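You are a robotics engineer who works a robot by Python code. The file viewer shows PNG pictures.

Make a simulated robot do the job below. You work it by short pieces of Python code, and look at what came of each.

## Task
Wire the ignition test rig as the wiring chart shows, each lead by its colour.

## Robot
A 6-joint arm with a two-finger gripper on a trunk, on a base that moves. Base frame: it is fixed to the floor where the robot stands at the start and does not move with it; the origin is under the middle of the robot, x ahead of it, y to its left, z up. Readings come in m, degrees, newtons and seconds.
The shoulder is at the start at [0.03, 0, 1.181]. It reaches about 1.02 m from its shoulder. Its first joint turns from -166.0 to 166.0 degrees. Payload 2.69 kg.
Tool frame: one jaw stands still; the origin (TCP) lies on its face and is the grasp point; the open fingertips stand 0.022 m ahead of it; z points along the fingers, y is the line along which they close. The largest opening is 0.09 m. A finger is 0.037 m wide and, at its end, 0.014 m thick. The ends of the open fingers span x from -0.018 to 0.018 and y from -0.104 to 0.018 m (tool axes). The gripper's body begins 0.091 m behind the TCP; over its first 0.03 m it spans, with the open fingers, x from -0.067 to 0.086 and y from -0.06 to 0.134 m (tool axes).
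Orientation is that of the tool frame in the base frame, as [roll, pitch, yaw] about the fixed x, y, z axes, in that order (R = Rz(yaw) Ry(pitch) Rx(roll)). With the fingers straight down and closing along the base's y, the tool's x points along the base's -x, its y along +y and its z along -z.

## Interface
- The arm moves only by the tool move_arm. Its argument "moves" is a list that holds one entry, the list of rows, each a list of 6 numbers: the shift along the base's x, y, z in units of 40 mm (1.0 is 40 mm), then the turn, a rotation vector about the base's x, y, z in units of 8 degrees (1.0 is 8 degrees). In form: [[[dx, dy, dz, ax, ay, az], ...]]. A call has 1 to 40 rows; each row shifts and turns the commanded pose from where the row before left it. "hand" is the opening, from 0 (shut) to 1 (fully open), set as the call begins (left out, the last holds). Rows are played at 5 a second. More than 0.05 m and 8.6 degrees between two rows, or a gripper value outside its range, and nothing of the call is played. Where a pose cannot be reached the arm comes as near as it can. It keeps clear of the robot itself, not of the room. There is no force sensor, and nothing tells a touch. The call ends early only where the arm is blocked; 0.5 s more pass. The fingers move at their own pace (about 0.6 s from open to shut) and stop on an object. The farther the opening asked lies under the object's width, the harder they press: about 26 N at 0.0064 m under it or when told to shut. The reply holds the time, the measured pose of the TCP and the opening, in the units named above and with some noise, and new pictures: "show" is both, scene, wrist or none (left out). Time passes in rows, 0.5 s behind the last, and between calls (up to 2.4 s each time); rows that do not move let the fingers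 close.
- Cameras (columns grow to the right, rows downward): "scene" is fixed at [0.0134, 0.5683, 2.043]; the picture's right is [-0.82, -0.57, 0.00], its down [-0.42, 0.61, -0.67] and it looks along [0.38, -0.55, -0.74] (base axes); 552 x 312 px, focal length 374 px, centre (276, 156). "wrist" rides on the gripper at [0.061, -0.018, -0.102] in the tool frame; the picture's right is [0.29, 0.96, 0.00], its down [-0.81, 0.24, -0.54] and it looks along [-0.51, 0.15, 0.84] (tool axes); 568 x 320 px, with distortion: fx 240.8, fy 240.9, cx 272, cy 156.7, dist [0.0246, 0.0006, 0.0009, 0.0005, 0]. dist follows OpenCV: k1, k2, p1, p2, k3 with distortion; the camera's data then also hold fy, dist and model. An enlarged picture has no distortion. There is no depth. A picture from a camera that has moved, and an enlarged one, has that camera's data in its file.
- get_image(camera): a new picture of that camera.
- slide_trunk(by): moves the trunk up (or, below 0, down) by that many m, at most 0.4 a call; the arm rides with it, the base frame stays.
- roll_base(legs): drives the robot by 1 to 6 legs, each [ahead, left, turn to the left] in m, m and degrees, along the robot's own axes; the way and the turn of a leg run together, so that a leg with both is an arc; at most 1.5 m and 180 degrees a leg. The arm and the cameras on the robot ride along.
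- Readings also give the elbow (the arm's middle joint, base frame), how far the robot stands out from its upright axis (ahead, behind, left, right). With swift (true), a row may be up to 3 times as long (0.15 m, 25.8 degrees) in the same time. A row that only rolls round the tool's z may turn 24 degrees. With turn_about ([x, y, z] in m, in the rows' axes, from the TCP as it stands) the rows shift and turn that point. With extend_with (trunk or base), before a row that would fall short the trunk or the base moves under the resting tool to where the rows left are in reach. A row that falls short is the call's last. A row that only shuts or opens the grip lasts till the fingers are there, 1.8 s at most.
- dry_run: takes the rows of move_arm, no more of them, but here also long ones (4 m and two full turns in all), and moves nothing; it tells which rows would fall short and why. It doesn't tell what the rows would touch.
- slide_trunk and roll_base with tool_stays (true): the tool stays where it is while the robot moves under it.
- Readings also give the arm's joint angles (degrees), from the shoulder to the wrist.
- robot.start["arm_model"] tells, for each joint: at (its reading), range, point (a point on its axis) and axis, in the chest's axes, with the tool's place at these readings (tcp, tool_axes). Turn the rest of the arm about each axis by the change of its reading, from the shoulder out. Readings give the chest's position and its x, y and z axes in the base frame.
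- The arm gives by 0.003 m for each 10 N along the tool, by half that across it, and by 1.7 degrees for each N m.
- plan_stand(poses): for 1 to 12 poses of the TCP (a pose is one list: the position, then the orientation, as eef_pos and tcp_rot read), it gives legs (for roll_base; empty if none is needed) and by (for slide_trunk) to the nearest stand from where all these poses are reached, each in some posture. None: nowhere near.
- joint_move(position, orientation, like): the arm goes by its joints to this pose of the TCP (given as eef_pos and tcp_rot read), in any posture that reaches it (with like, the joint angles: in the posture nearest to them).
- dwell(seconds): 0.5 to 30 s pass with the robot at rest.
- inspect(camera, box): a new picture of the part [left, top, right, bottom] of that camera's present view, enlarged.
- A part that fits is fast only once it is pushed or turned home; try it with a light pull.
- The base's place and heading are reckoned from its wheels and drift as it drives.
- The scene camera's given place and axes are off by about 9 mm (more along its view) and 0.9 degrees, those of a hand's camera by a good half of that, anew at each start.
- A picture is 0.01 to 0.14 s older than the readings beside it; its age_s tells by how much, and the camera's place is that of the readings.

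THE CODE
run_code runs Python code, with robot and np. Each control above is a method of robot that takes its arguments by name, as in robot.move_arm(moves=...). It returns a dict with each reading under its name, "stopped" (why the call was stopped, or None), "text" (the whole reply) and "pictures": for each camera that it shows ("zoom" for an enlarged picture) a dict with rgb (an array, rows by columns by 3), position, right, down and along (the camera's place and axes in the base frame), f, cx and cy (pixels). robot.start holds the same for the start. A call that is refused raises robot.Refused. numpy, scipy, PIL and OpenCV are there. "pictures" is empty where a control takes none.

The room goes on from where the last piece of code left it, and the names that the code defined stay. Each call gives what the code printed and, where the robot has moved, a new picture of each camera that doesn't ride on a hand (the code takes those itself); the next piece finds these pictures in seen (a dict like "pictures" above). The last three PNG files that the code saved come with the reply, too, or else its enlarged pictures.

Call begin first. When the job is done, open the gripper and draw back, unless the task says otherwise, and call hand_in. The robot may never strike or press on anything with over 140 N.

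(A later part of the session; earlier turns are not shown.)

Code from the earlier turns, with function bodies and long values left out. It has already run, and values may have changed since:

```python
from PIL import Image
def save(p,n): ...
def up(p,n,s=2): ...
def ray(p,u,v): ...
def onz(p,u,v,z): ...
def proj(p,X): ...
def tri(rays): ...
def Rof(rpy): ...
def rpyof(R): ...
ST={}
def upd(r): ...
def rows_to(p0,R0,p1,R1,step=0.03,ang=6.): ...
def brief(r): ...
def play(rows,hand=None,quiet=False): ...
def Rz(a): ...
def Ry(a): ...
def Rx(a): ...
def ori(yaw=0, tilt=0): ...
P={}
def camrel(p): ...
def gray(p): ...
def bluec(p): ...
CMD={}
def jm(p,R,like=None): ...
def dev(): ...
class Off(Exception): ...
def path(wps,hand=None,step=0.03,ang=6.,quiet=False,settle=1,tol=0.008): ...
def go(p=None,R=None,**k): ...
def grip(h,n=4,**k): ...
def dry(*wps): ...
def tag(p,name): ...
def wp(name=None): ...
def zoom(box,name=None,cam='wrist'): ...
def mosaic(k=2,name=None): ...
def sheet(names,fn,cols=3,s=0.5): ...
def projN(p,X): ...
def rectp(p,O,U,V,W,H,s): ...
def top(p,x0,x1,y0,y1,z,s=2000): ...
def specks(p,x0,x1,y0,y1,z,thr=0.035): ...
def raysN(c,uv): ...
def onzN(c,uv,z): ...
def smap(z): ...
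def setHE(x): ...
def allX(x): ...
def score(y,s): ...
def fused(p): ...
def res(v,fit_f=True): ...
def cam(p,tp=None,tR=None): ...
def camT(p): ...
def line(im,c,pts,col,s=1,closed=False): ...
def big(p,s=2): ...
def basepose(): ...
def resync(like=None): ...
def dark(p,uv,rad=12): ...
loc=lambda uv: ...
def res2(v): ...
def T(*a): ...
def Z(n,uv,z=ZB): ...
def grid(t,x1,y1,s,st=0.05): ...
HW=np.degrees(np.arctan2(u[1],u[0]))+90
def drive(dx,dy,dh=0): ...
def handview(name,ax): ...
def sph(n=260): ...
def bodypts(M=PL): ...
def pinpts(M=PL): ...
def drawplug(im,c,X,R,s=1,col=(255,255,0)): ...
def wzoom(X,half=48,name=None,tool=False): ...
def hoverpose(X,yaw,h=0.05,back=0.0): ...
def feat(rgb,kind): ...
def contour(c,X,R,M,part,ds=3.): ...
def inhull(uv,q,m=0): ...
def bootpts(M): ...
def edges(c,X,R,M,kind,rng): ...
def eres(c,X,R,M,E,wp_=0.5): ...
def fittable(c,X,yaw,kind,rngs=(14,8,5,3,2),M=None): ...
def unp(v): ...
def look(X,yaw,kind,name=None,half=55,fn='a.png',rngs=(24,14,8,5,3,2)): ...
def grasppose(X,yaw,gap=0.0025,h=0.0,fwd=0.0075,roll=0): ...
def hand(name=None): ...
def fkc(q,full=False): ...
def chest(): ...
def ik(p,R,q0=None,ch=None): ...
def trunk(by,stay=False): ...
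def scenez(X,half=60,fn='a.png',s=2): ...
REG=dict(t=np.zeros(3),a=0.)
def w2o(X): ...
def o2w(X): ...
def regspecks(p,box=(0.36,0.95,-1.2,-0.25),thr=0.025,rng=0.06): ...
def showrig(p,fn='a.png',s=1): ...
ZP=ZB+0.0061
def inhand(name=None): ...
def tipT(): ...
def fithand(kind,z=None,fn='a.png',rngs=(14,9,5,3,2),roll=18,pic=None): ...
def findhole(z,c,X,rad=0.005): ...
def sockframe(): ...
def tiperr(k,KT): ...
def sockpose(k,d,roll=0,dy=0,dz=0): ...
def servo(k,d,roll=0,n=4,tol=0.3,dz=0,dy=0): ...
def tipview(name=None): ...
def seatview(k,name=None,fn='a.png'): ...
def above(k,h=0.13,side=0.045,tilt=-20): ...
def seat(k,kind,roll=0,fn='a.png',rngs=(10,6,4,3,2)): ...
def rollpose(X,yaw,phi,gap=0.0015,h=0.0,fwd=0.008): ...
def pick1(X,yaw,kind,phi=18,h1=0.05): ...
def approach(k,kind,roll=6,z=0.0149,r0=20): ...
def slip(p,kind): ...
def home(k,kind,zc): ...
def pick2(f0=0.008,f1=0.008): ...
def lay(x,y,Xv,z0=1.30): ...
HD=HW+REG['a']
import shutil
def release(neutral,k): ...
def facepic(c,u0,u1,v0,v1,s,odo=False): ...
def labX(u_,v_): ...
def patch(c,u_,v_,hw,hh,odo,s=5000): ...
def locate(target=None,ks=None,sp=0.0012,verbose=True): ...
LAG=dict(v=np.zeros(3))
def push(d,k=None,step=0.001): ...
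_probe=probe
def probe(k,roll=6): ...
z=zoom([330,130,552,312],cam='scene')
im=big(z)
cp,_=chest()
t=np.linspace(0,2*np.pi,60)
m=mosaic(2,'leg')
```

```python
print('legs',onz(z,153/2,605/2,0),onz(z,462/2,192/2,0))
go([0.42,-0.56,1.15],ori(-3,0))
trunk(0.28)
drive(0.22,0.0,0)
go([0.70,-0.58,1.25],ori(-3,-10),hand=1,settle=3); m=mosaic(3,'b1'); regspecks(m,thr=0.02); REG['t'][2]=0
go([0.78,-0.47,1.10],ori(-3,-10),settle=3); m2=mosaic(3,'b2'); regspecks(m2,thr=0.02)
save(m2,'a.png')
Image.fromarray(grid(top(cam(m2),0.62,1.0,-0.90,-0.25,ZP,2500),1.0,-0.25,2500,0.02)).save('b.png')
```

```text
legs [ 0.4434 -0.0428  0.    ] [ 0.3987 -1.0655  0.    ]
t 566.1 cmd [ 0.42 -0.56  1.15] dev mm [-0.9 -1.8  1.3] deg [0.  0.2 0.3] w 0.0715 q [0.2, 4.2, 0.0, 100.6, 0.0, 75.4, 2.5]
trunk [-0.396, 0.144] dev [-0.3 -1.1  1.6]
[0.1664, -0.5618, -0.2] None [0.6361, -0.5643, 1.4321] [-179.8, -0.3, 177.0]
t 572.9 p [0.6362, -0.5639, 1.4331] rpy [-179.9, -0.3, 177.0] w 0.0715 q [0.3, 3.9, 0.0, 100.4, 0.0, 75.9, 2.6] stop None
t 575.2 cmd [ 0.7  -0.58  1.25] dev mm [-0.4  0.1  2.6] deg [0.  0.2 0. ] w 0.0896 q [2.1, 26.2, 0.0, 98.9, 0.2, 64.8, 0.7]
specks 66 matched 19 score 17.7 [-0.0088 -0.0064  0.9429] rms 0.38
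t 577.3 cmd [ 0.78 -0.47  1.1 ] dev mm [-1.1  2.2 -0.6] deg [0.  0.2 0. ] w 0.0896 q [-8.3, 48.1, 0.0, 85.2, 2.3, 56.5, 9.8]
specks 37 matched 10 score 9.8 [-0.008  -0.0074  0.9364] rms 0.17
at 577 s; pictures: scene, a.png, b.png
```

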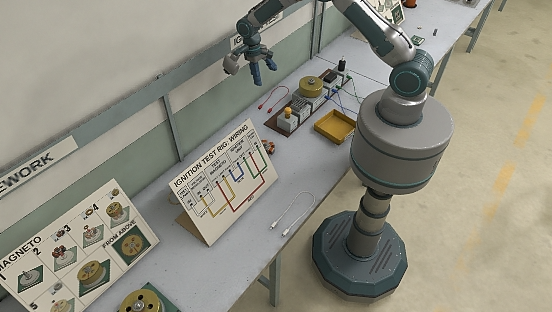

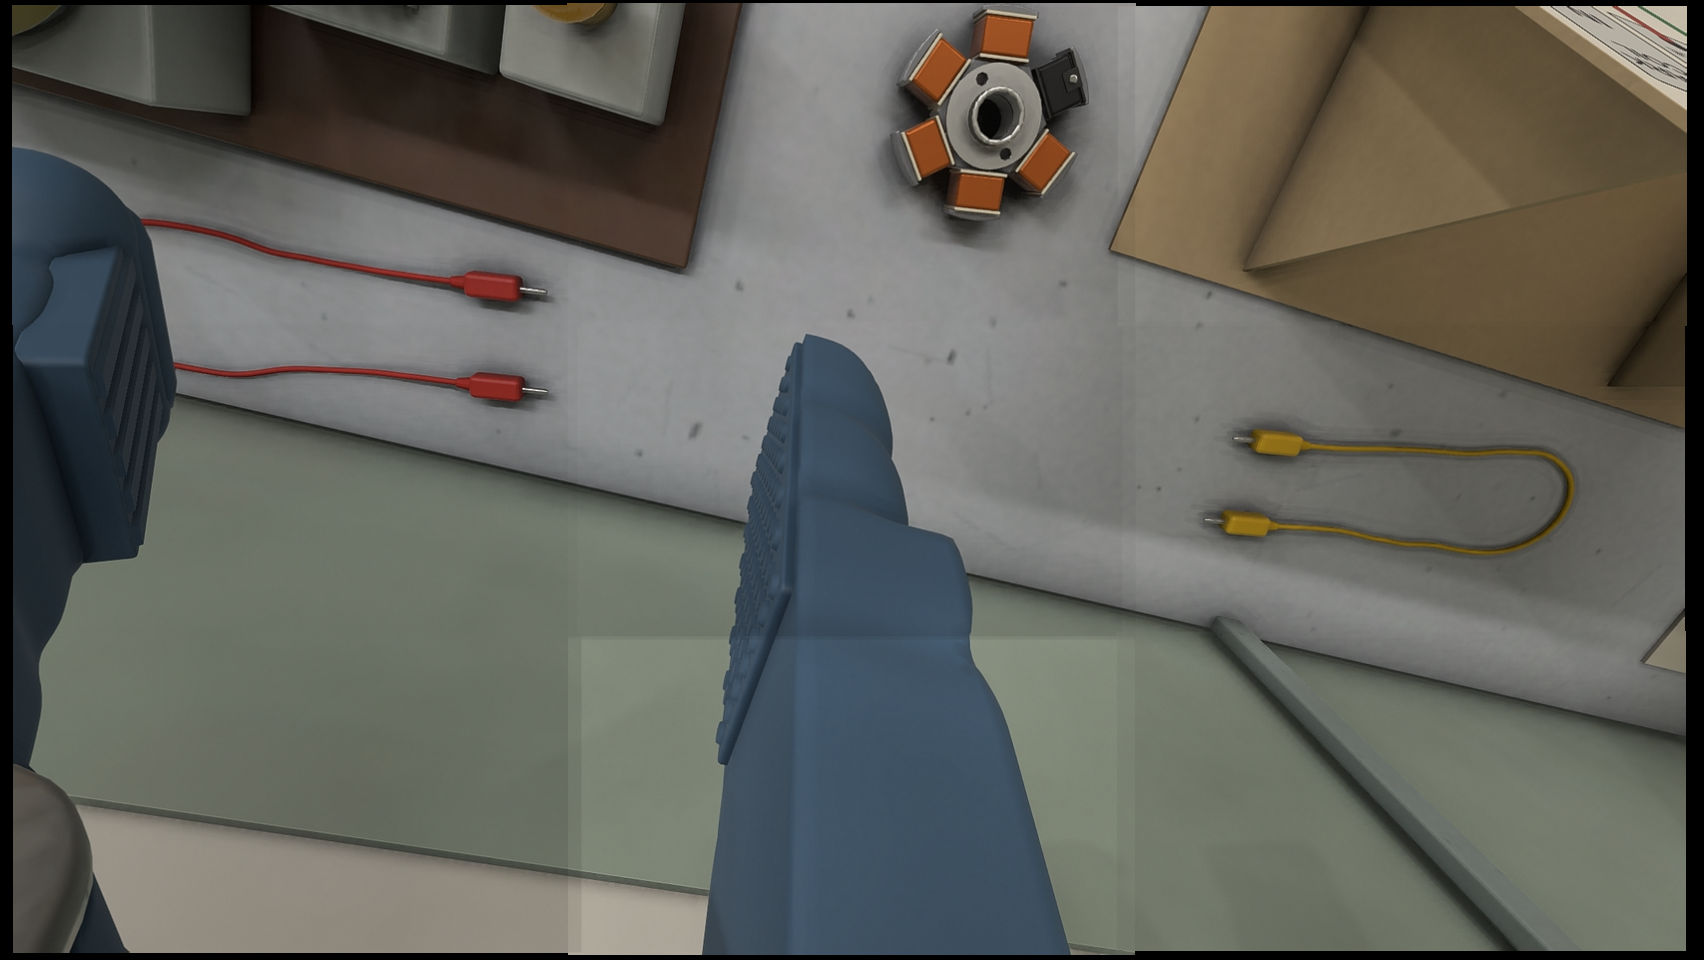

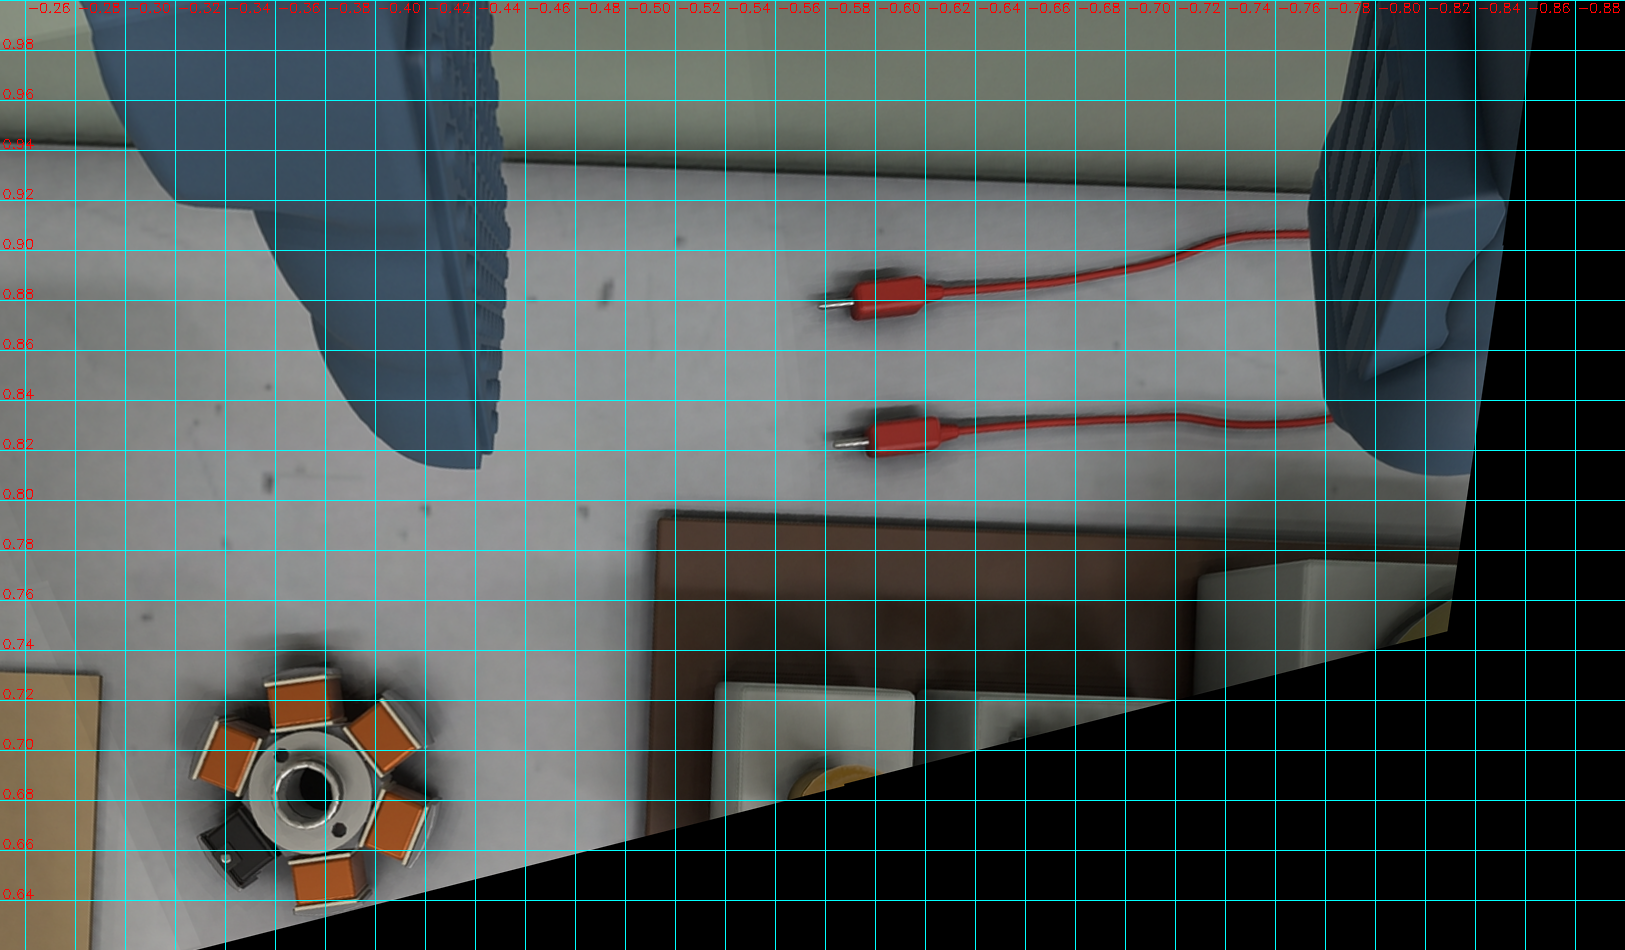

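```python
Xr=np.array([0.826,-0.612,ZP])
print(ik(*rollpose(Xr,96,13)))
go([0.79,-0.58,1.08],ori(-3,0)); go([0.79,-0.60,1.05],ori(96,0))
go(*rollpose(Xr,96,13,0,0.09),hand=0.5,step=0.015,ang=4,settle=2)
scenez([0.83,-0.6,0.97],70,'c.png')
Xr,yr=look(Xr,96,'col',half=120,fn='a.png'); save(mosaic(2),'b.png')
```

```text
(array([  4.6,  85.7,   0. ,  53.8,  -2.9,  53.1, -98.8]), 0.0)
t 578.7 cmd [ 0.79 -0.58  1.08] dev mm [ 0.9 -0.3 -2.9] deg [0.  0.1 0.1] w 0.0896 q [1.7, 46.0, 0.0, 93.5, 0.0, 40.3, 1.0]
t 582.5 cmd [ 0.79 -0.6   1.05] dev mm [ 0.8 -2.   1.2] deg [0.3 0.1 0. ] w 0.0896 q [3.8, 48.7, 0.0, 93.4, 0.4, 37.7, -100.3]
t 585.0 cmd [ 0.8228 -0.6204  0.9114] dev mm [-1.4  0.4  0.9] deg [ 0.1  0.  -0.1] w 0.0448 q [4.4, 73.4, 0.0, 65.1, -2.8, 54.0, -98.7]
plug [ 0.8245 -0.61    0.8061] 96.0 med 0.22 84 in tool mm [ -9.8 -27.3 102.4]
at 585 s; pictures: scene, c.png, a.png, b.png
```

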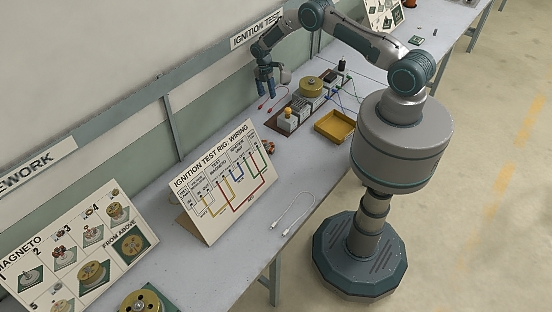

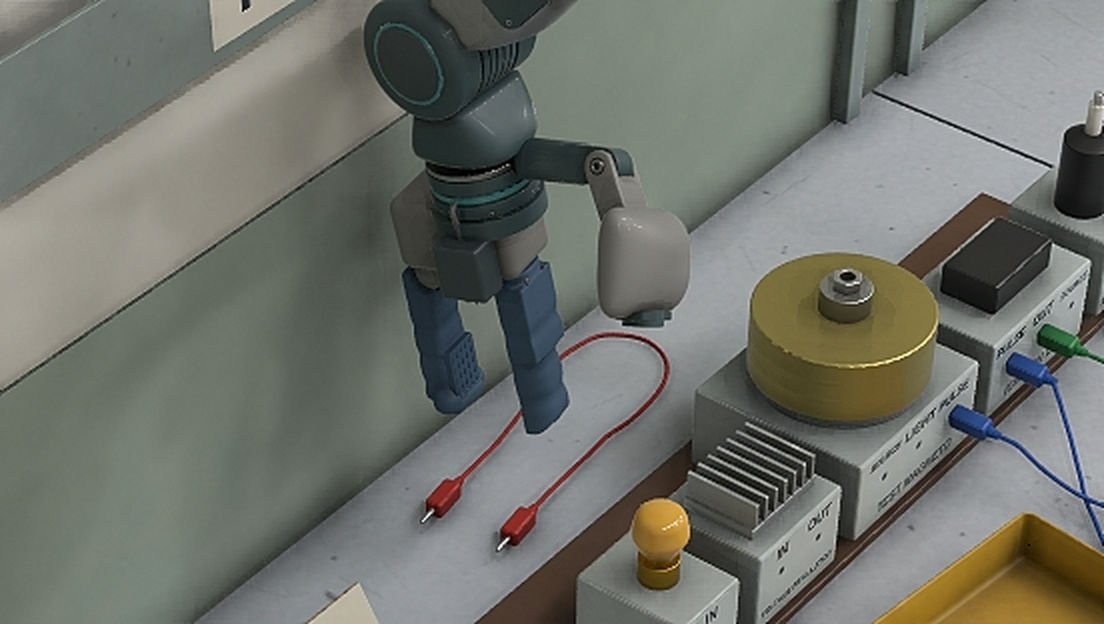

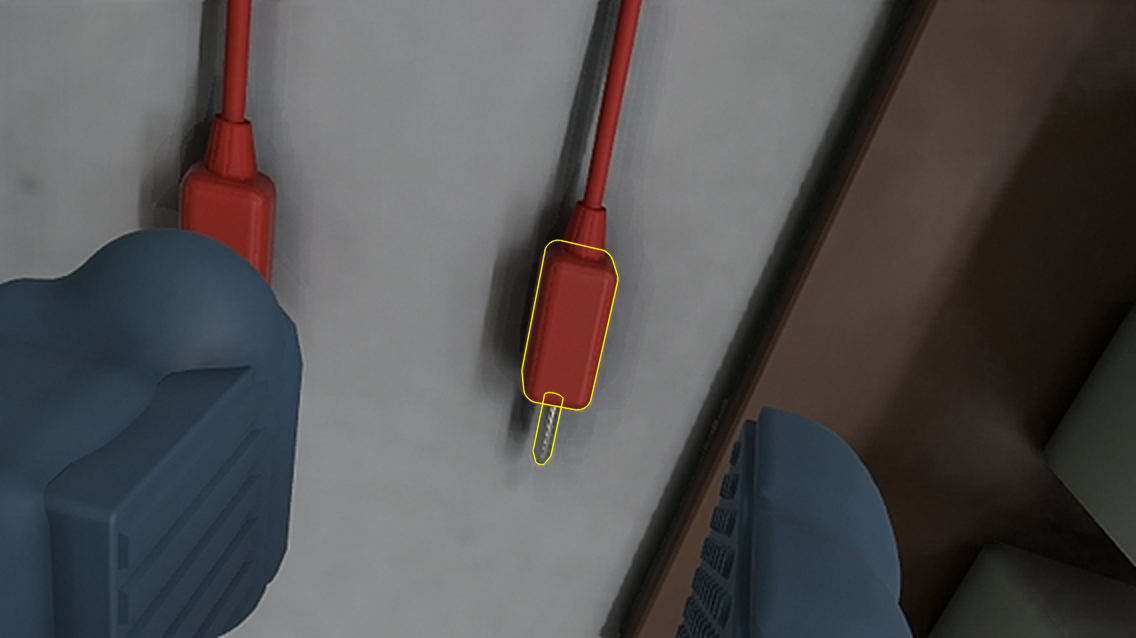

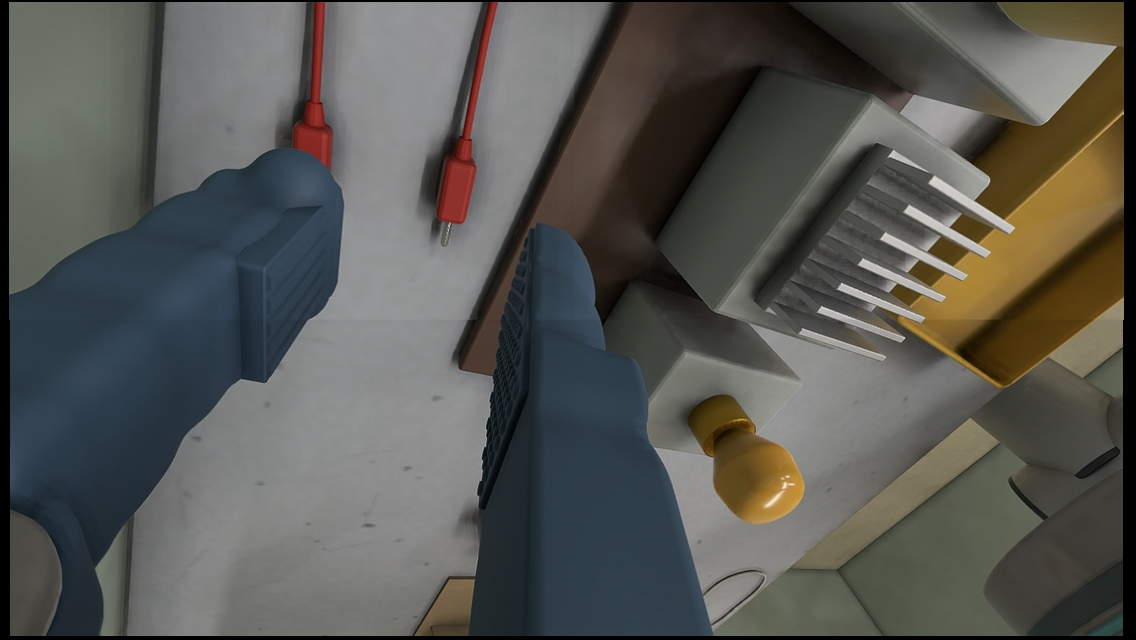

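```python
pick1(Xr,yr,'col',phi=14)
scenez([0.78,-0.6,0.92],50,'c.png');
```

```text
t 586.3 cmd [ 0.8222 -0.6187  0.8713] dev mm [-2.  -1.7 -1.5] deg [-0.1 -0.  -0.1] w 0.0448 q [4.3, 79.0, 0.0, 60.3, -3.2, 54.1, -98.3]
plug [ 0.825  -0.6088  0.8061] 96.0 med 0.16 111 in tool mm [-10.5 -19.8  61.5]
t 587.8 cmd [ 0.8223 -0.6162  0.8413] dev mm [-1.5 -1.9 -1.2] deg [-0.1 -0.  -0.1] w 0.032 q [4.1, 83.0, 0.0, 56.4, -3.1, 54.0, -98.2]
plug [ 0.8245 -0.6082  0.8061] 96.2 med 0.2 150 in tool mm [ -8.5 -11.9  32.9]
at 588 s; pictures: scene, a.png, b.png, c.png
```

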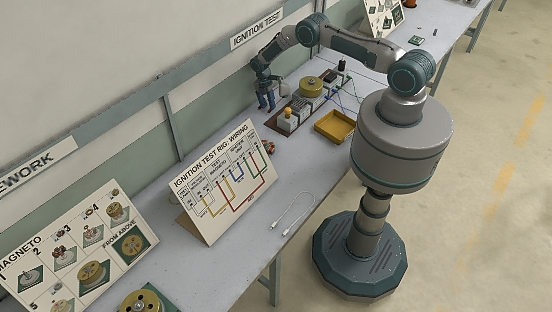

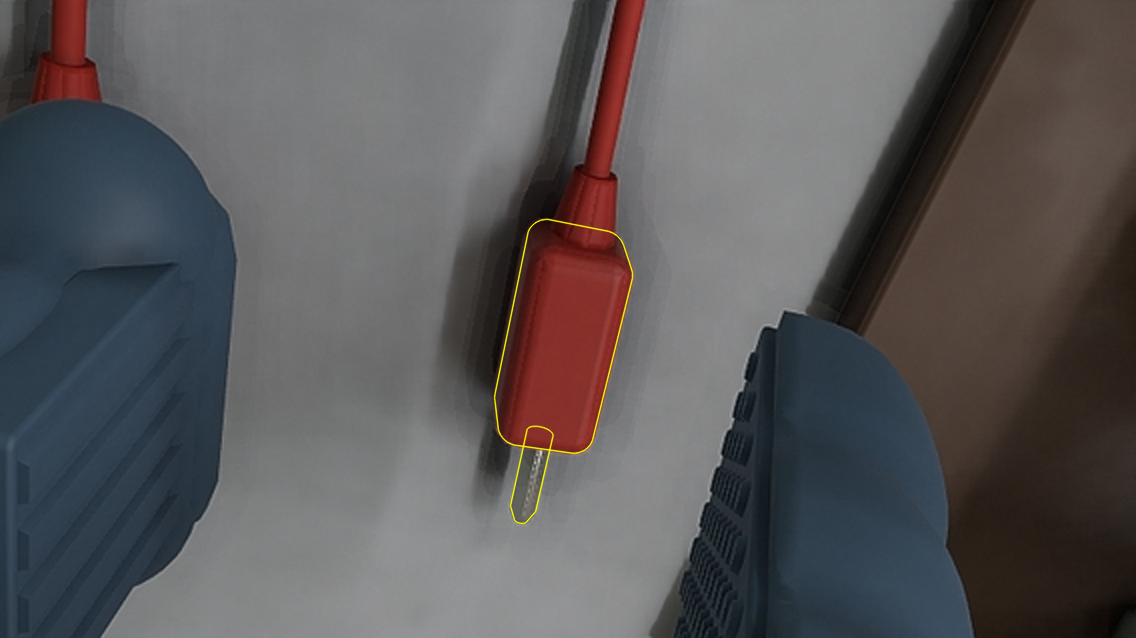

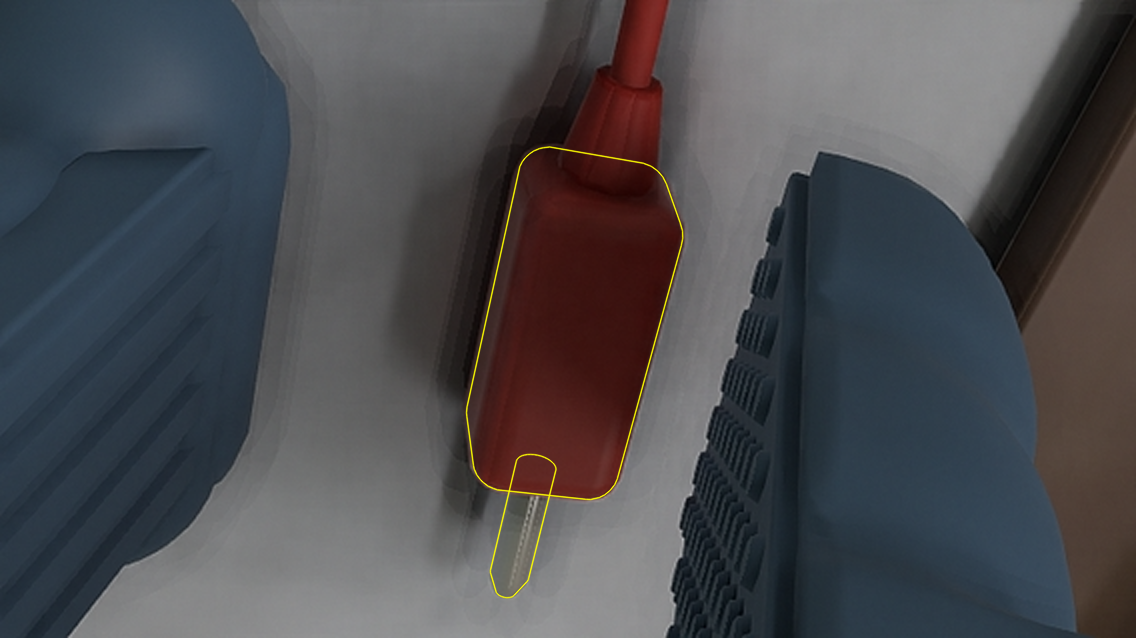

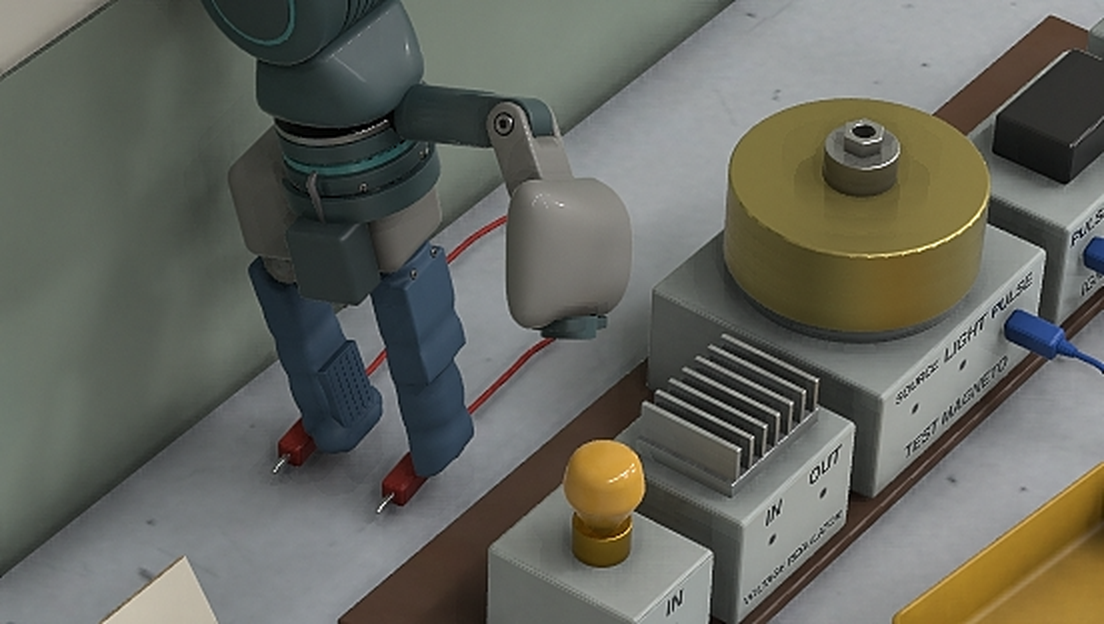

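```python
pick2()
```

```text
t 590.0 cmd [ 0.821  -0.6158  0.8263] dev mm [ 0.5 -1.  -0.1] deg [-0.1  0.1 -0.3] w 0.02 q [4.0, 85.1, 0.0, 54.3, -3.1, 54.1, -98.1]
plug [ 0.8239 -0.609   0.8061] 96.3 med 0.36 171 in tool mm [-6.9 -8.2 18.8]
t 591.6 cmd [ 0.8208 -0.617   0.8213] dev mm [ 1.1 -0.1 -0.1] deg [ 0.  -0.1 -0.2] w 0.0197 q [4.1, 85.7, 0.0, 53.7, -3.1, 54.0, -98.2]
t 594.0 cmd [ 0.8208 -0.617   0.8213] dev mm [ 0.9 -0.1 -0.4] deg [-0.   0.1 -0.3] w 0.0118 q [4.1, 85.8, 0.0, 53.6, -3.0, 54.2, -98.3]
t 595.2 cmd [ 0.8208 -0.617   0.8363] dev mm [-0.9  0.3 -1.2] deg [-0.   0.  -0.3] w 0.0118 q [4.0, 83.6, 0.0, 56.1, -3.0, 53.8, -98.2]
at 595 s; pictures: scene, a.png
```

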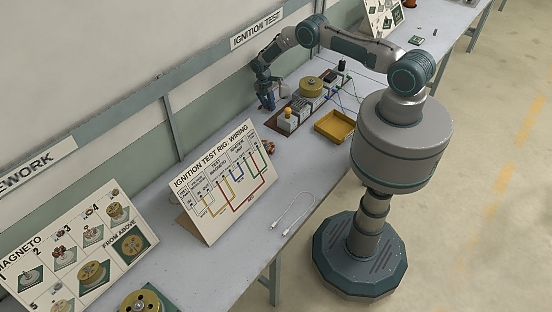

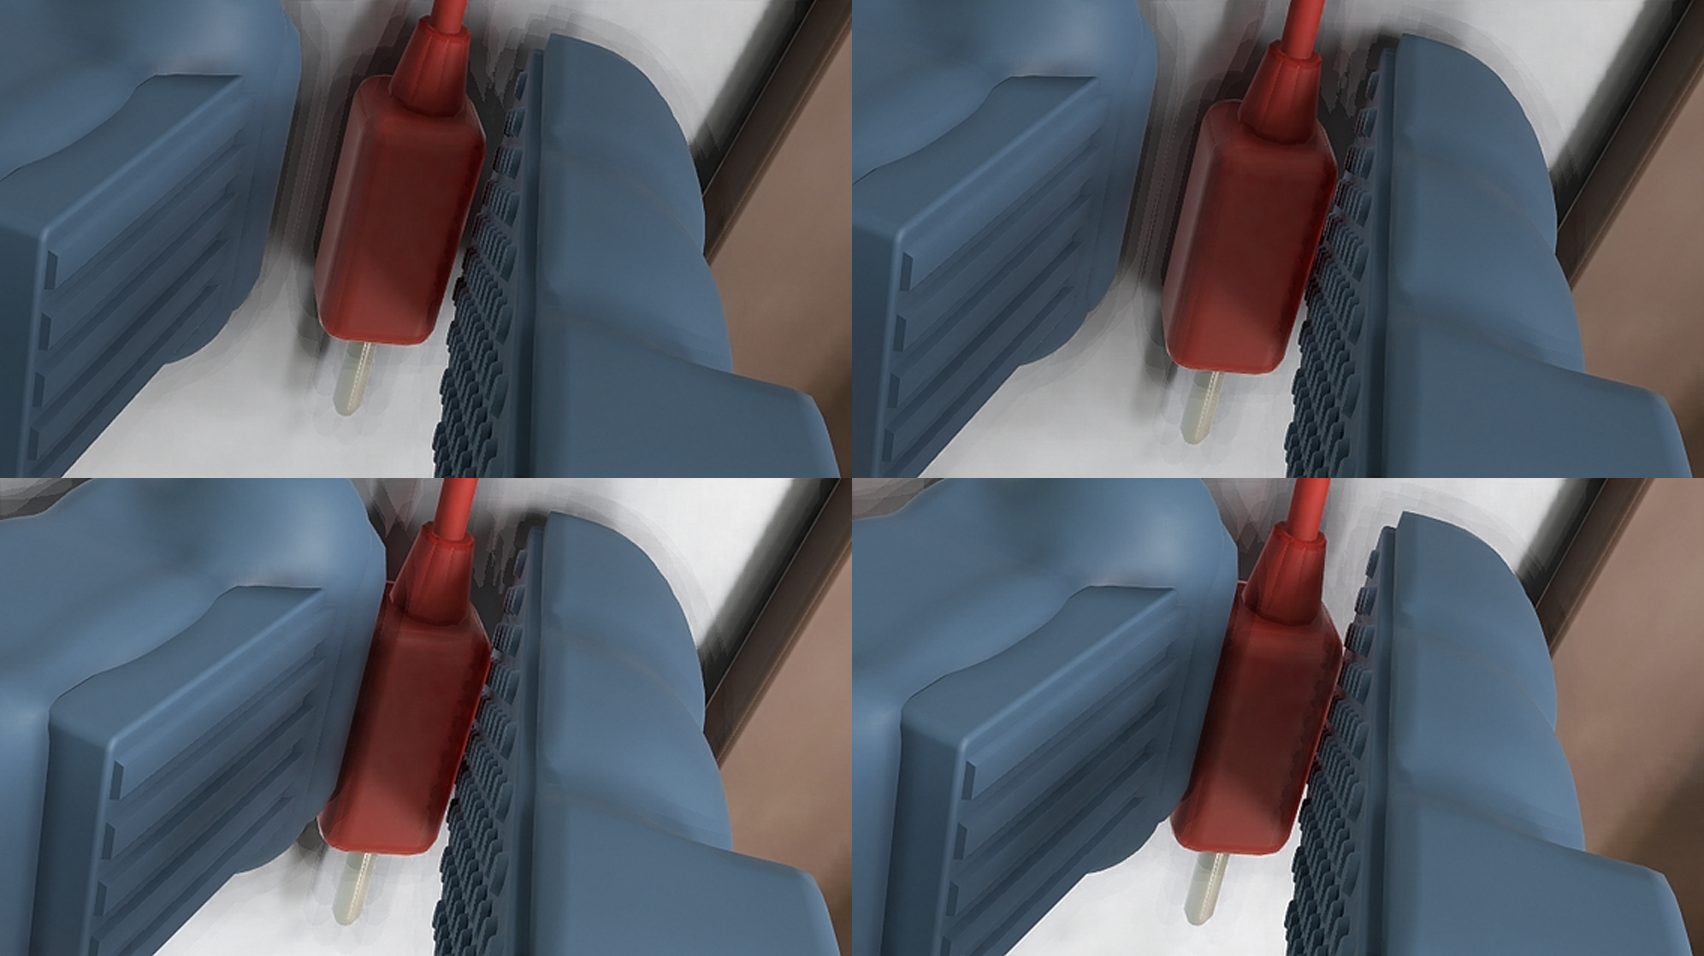

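```python
go([0.822,-0.615,0.98],step=0.012)
go([0.825,-0.60,1.10],ori(96,0),step=0.012,ang=3); f1=scenez([0.83,-0.65,0.9],70,None)
go([0.825,-0.58,1.26],step=0.008); f2=scenez([0.83,-0.65,0.9],70,None)
go([0.815,-0.56,1.34],step=0.004); f3=scenez([0.83,-0.65,0.9],70,None)
go([0.80,-0.50,1.42],step=0.008); f4=scenez([0.83,-0.65,0.9],70,None)
sheet([f['rgb'] for f in (f1,f2,f3,f4)],'a.png',2,1.5)
```

```text
t 598.0 cmd [ 0.822 -0.615  0.98 ] dev mm [-1.7  0.5  0.3] deg [-0.   0.1 -0.3] w 0.0118 q [3.8, 66.4, 0.0, 68.5, -2.8, 58.8, -98.4]
t 601.1 cmd [ 0.825 -0.6    1.1  ] dev mm [-0.6  0.4 -0.7] deg [ 0.  -0.1  0.1] w 0.0118 q [3.4, 47.4, 0.0, 86.1, 0.0, 46.1, -99.6]
t 605.7 cmd [ 0.825 -0.58   1.26 ] dev mm [1.2 2.5 0.1] deg [-0.1 -0.1  0.1] w 0.0118 q [1.3, 36.1, 0.0, 79.8, 0.0, 63.7, -97.6]
t 610.3 cmd [ 0.815 -0.56   1.34 ] dev mm [ 1.   4.1 -1.9] deg [-0.1 -0.1  0.1] w 0.0118 q [-0.6, 31.3, 0.0, 75.4, -0.1, 72.8, -95.7]
t 613.7 cmd [ 0.8  -0.5   1.42] dev mm [-1.1  4.   0. ] deg [-0.1 -0.2  0.1] w 0.0118 q [-6.3, 28.0, 0.0, 68.6, -0.1, 82.9, -90.0]
at 614 s; pictures: scene, a.png
```

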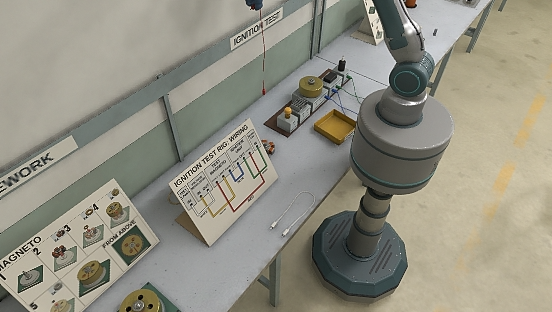

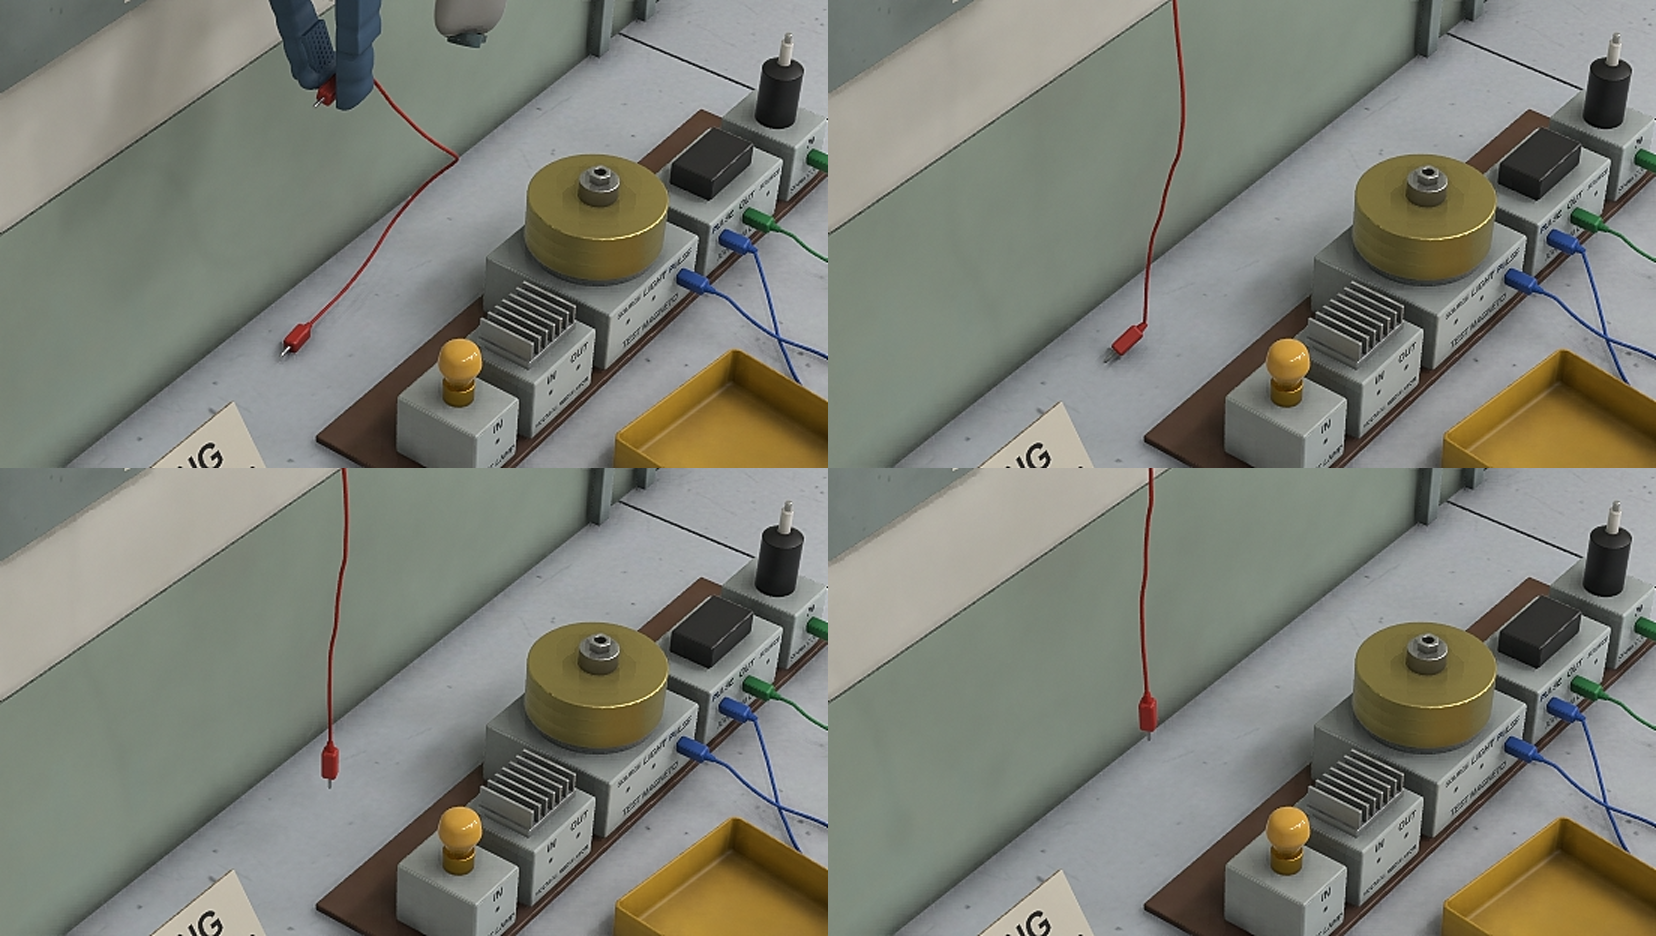

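```python
go([0.78,-0.44,1.44],ori(-3,0),step=0.008,ang=4)
drive(-0.245,0,0); drive(0,-0.17,0)
go([0.55,-0.50,1.36],ori(-3,0),step=0.008,settle=8)
m=mosaic(3,'m1'); regspecks(m,thr=0.02); showrig(m,'b.png')
```

```text
t 622.6 cmd [ 0.78 -0.44  1.44] dev mm [ 0.3  2.1 -0.4] deg [-0.3  0.   0.2] w 0.0118 q [-12.2, 26.6, 0.0, 67.8, -0.3, 85.6, 14.9]
[-0.0759, -0.5586, -0.2] None [0.5398, -0.4393, 1.4389] [-179.7, 0.1, 177.2]
t 625.6 p [0.5408, -0.4379, 1.4393] rpy [-179.7, 0.0, 177.2] w 0.0118 q [-12.1, 26.5, 0.0, 67.9, -0.3, 85.5, 14.8] stop None
[-0.0754, -0.7241, -0.3] None [0.5402, -0.6066, 1.4405] [179.8, 0.0, 177.2]
t 628.5 p [0.5416, -0.6059, 1.4392] rpy [179.9, 0.0, 177.2] w 0.0118 q [-11.9, 26.4, 0.0, 68.0, 0.1, 85.4, 14.6] stop None
t 634.5 cmd [ 0.55 -0.5   1.36] dev mm [ 0.3  1.  -0.1] deg [ 0.1 -0.   0.2] w 0.0118 q [-21.1, 33.6, 0.0, 68.6, 0.1, 77.6, 23.8]
specks 68 matched 20 score 19.3 [-0.0048 -0.0052  0.9831] rms 0.29
at 637 s; pictures: scene, b.png
```

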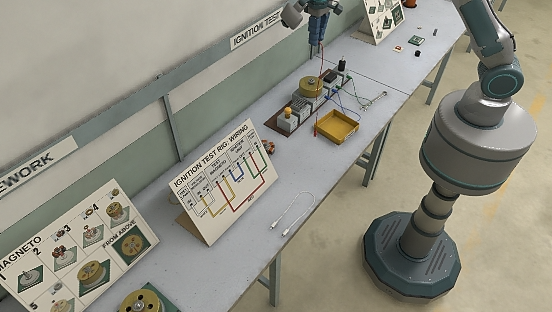

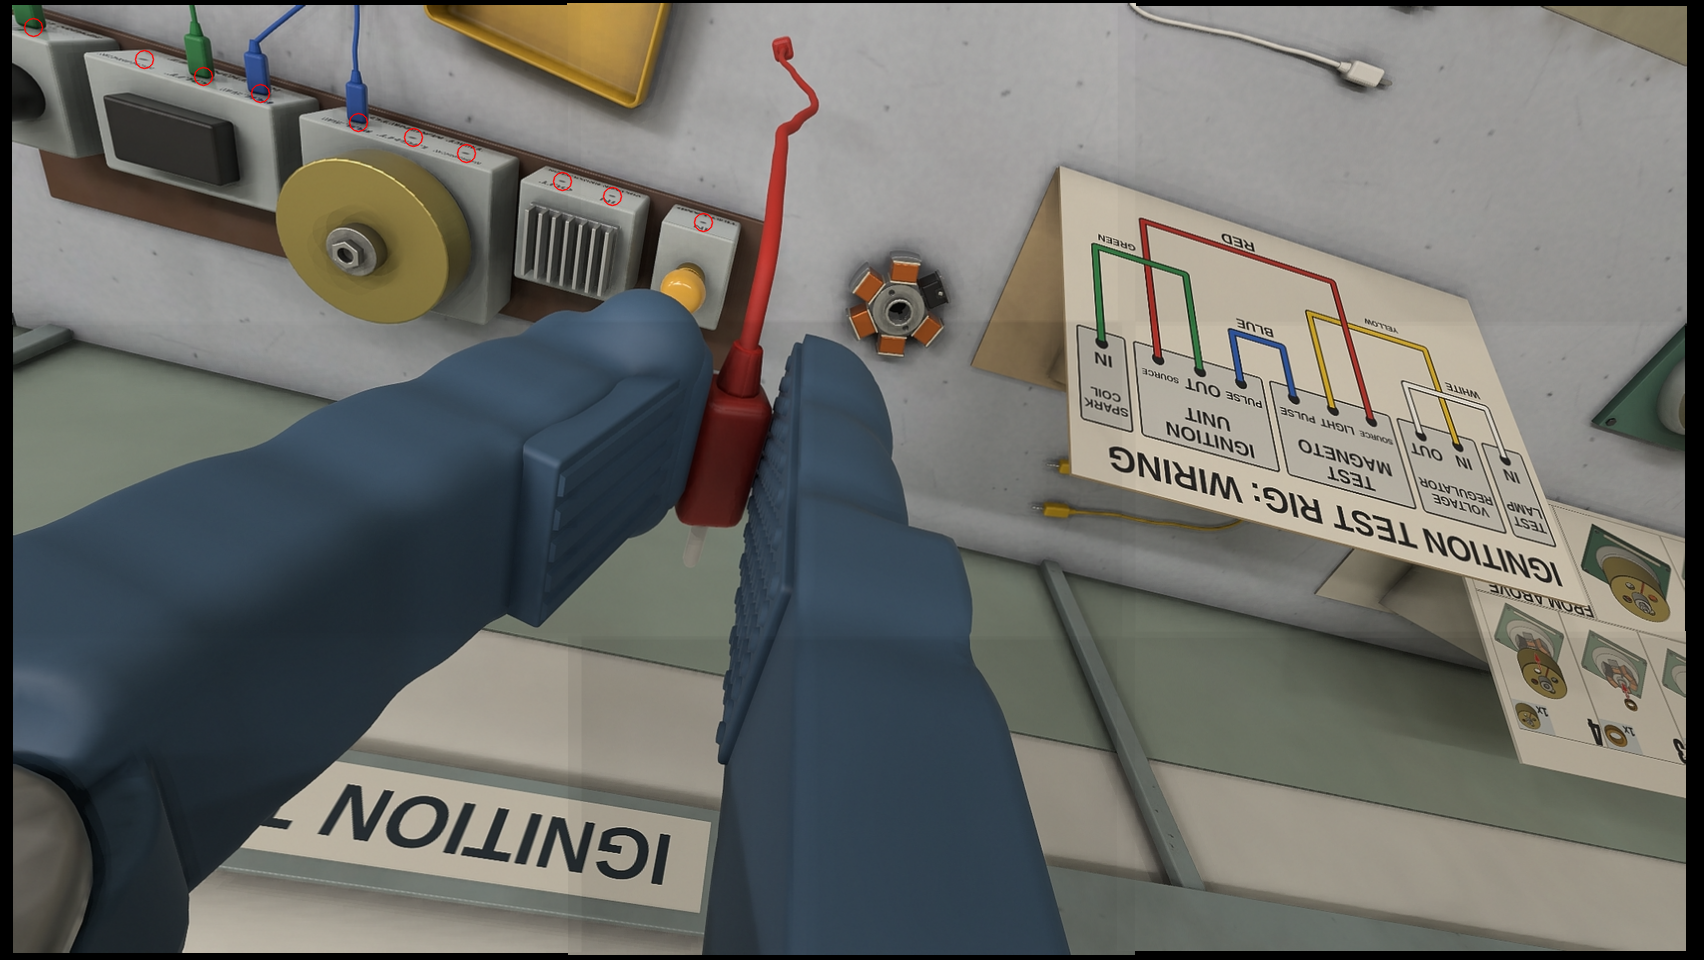

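```python
off=onz(cam(m),783,47,0.905)-CMD['p']; print(off)
def lay2(L,dirn,Xv,z0=1.30):
    d=np.array([np.cos(np.radians(dirn)),np.sin(np.radians(dirn)),0]); b=np.array([L[0]-off[0],L[1]-off[1],z0]); fs=[]
    go(b,step=0.008,settle=8,quiet=True)
    go(b+0.012*d-[0,0,0.015],step=0.003,settle=1,quiet=True)
    go(b+0.03*d-[0,0,0.035],step=0.004,settle=2,quiet=True); fs.append(scenez(Xv,46,None)['rgb'])
    go(b+0.07*d-[0,0,0.07],step=0.006,settle=2,quiet=True)
    go(b+0.12*d-[0,0,0.12],step=0.008,settle=2); fs.append(scenez(Xv,46,None)['rgb'])
    return fs
Xv=[0.52,-0.6,0.83]; HD=HW+REG['a']
fs=lay2([0.535,-0.465],-115,Xv)
trunk(-0.28,True)
go([0.52,-0.66,1.08],ori(HD,0),step=0.01,settle=2); fs.append(scenez(Xv,46,None)['rgb'])
go([0.56,-0.74,0.95],step=0.01,settle=2); fs.append(scenez(Xv,46,None)['rgb'])
sheet(fs,'a.png',2,1.5); up(wp(),'b.png')
```

```text
[-0.0413 -0.0216 -0.455 ]
t 650.3 cmd [ 0.5256 -0.5522  1.18  ] dev mm [-0.4  0.6 -1.5] deg [ 0.1 -0.   0.2] w 0.0118 q [-17.4, 37.0, 0.0, 92.0, 0.1, 50.8, 20.0]
trunk [-0.113, 0.427] dev [ 0.1  2.1 -0.9]
t 659.4 cmd [ 0.52 -0.66  1.08] dev mm [0.4 2.1 0.5] deg [-0.2  0.  -0.1] w 0.0118 q [-7.3, 23.3, 0.0, 85.4, -0.2, 71.1, 9.6]
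t 663.1 cmd [ 0.56 -0.74  0.95] dev mm [-1.   1.9 -2. ] deg [-0.2  0.  -0.1] w 0.0118 q [0.7, 34.6, 0.0, 88.3, -0.2, 56.9, 1.5]
at 663 s; pictures: scene, a.png, b.png
```

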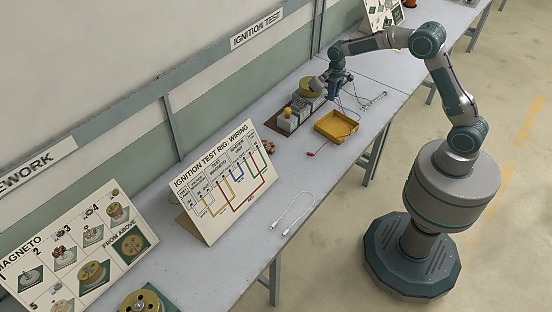

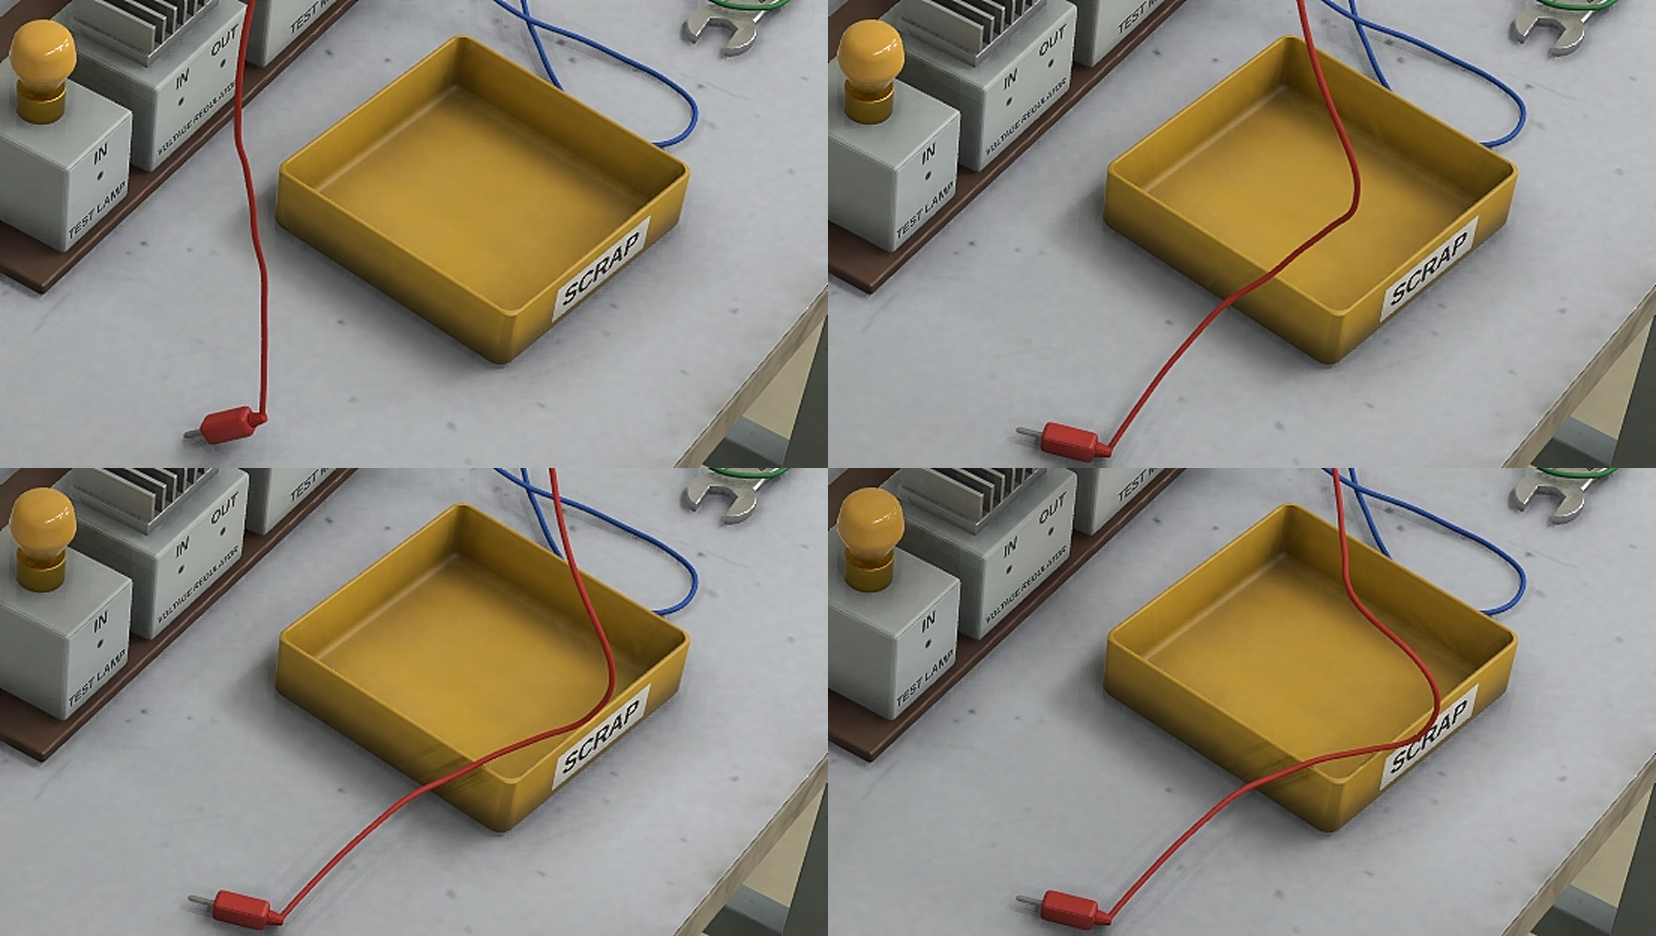

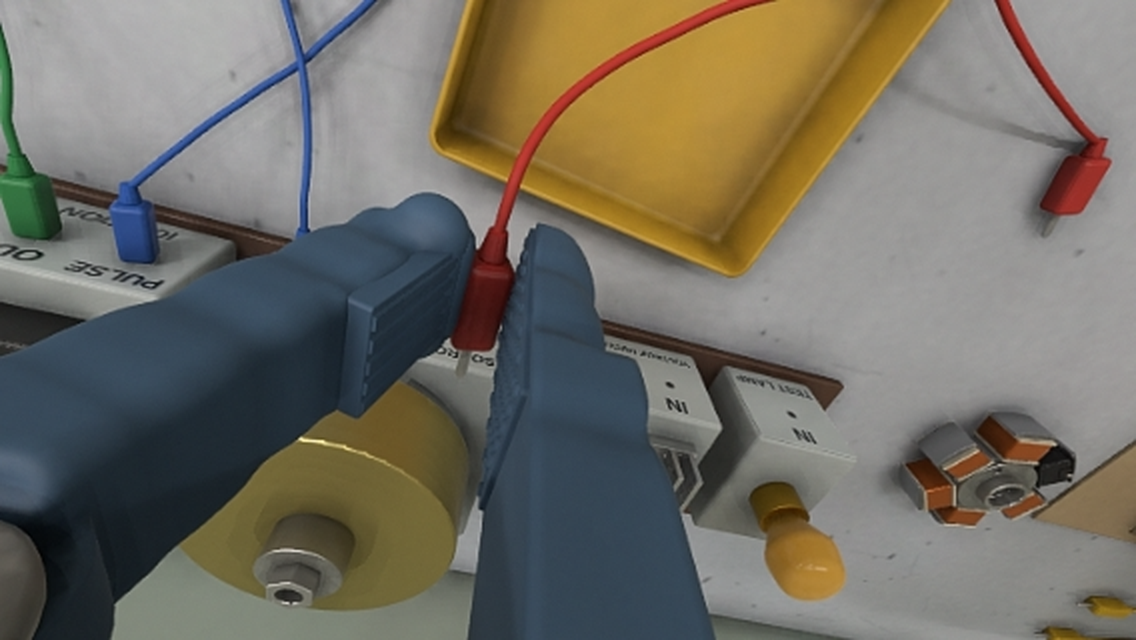

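```python
REG['t'][2]=0
approach(4,'col',z=0.0148,r0=18); shutil.copy('a.png','b.png')
probe(4)
```

```text
t 665.2 cmd [ 0.5767 -0.7412  0.885 ] dev mm [-0.4 -2.3 -1.2] deg [-0.4 -0.1  0.3] w 0.0118 q [3.3, 41.4, 0.0, 86.9, 7.3, 51.9, -6.0]
labels 9 hole True shift [0.96 0.79 0.84 0.04] rms 0.2
labels 9 hole True shift [-0.7  -1.61  0.36 -0.03] rms 0.21
in hand [-8.27 -7.24  0.   -0.84] tip mm [-35.82  -7.24  14.8 ] med 0.24 [42, 89]
[-11.0809   2.0083   3.7659]
 servo -0.005 err [-4.57  0.57  1.49]
 servo -0.005 err [-6.07 -1.08 -0.61]
 servo -0.002 err [-1.68 -0.07 -0.13]
 push 0.002 tip [ 0.13 -0.27 -0.5 ] lag [0.11 0.19 0.37] rot [0.1 0.3 0.2] w 0.0118
 push 0.0015 tip [ 1.59 -0.45 -0.42] lag [0.16 0.37 0.29] rot [0.1 0.3 0.2] w 0.0118
 push 0.0015 tip [ 3.47  0.07 -0.42] lag [-0.22 -0.13  0.31] rot [0.1 0.2 0.2] w 0.0118
at 673 s; pictures: scene, b.png, a.png
```

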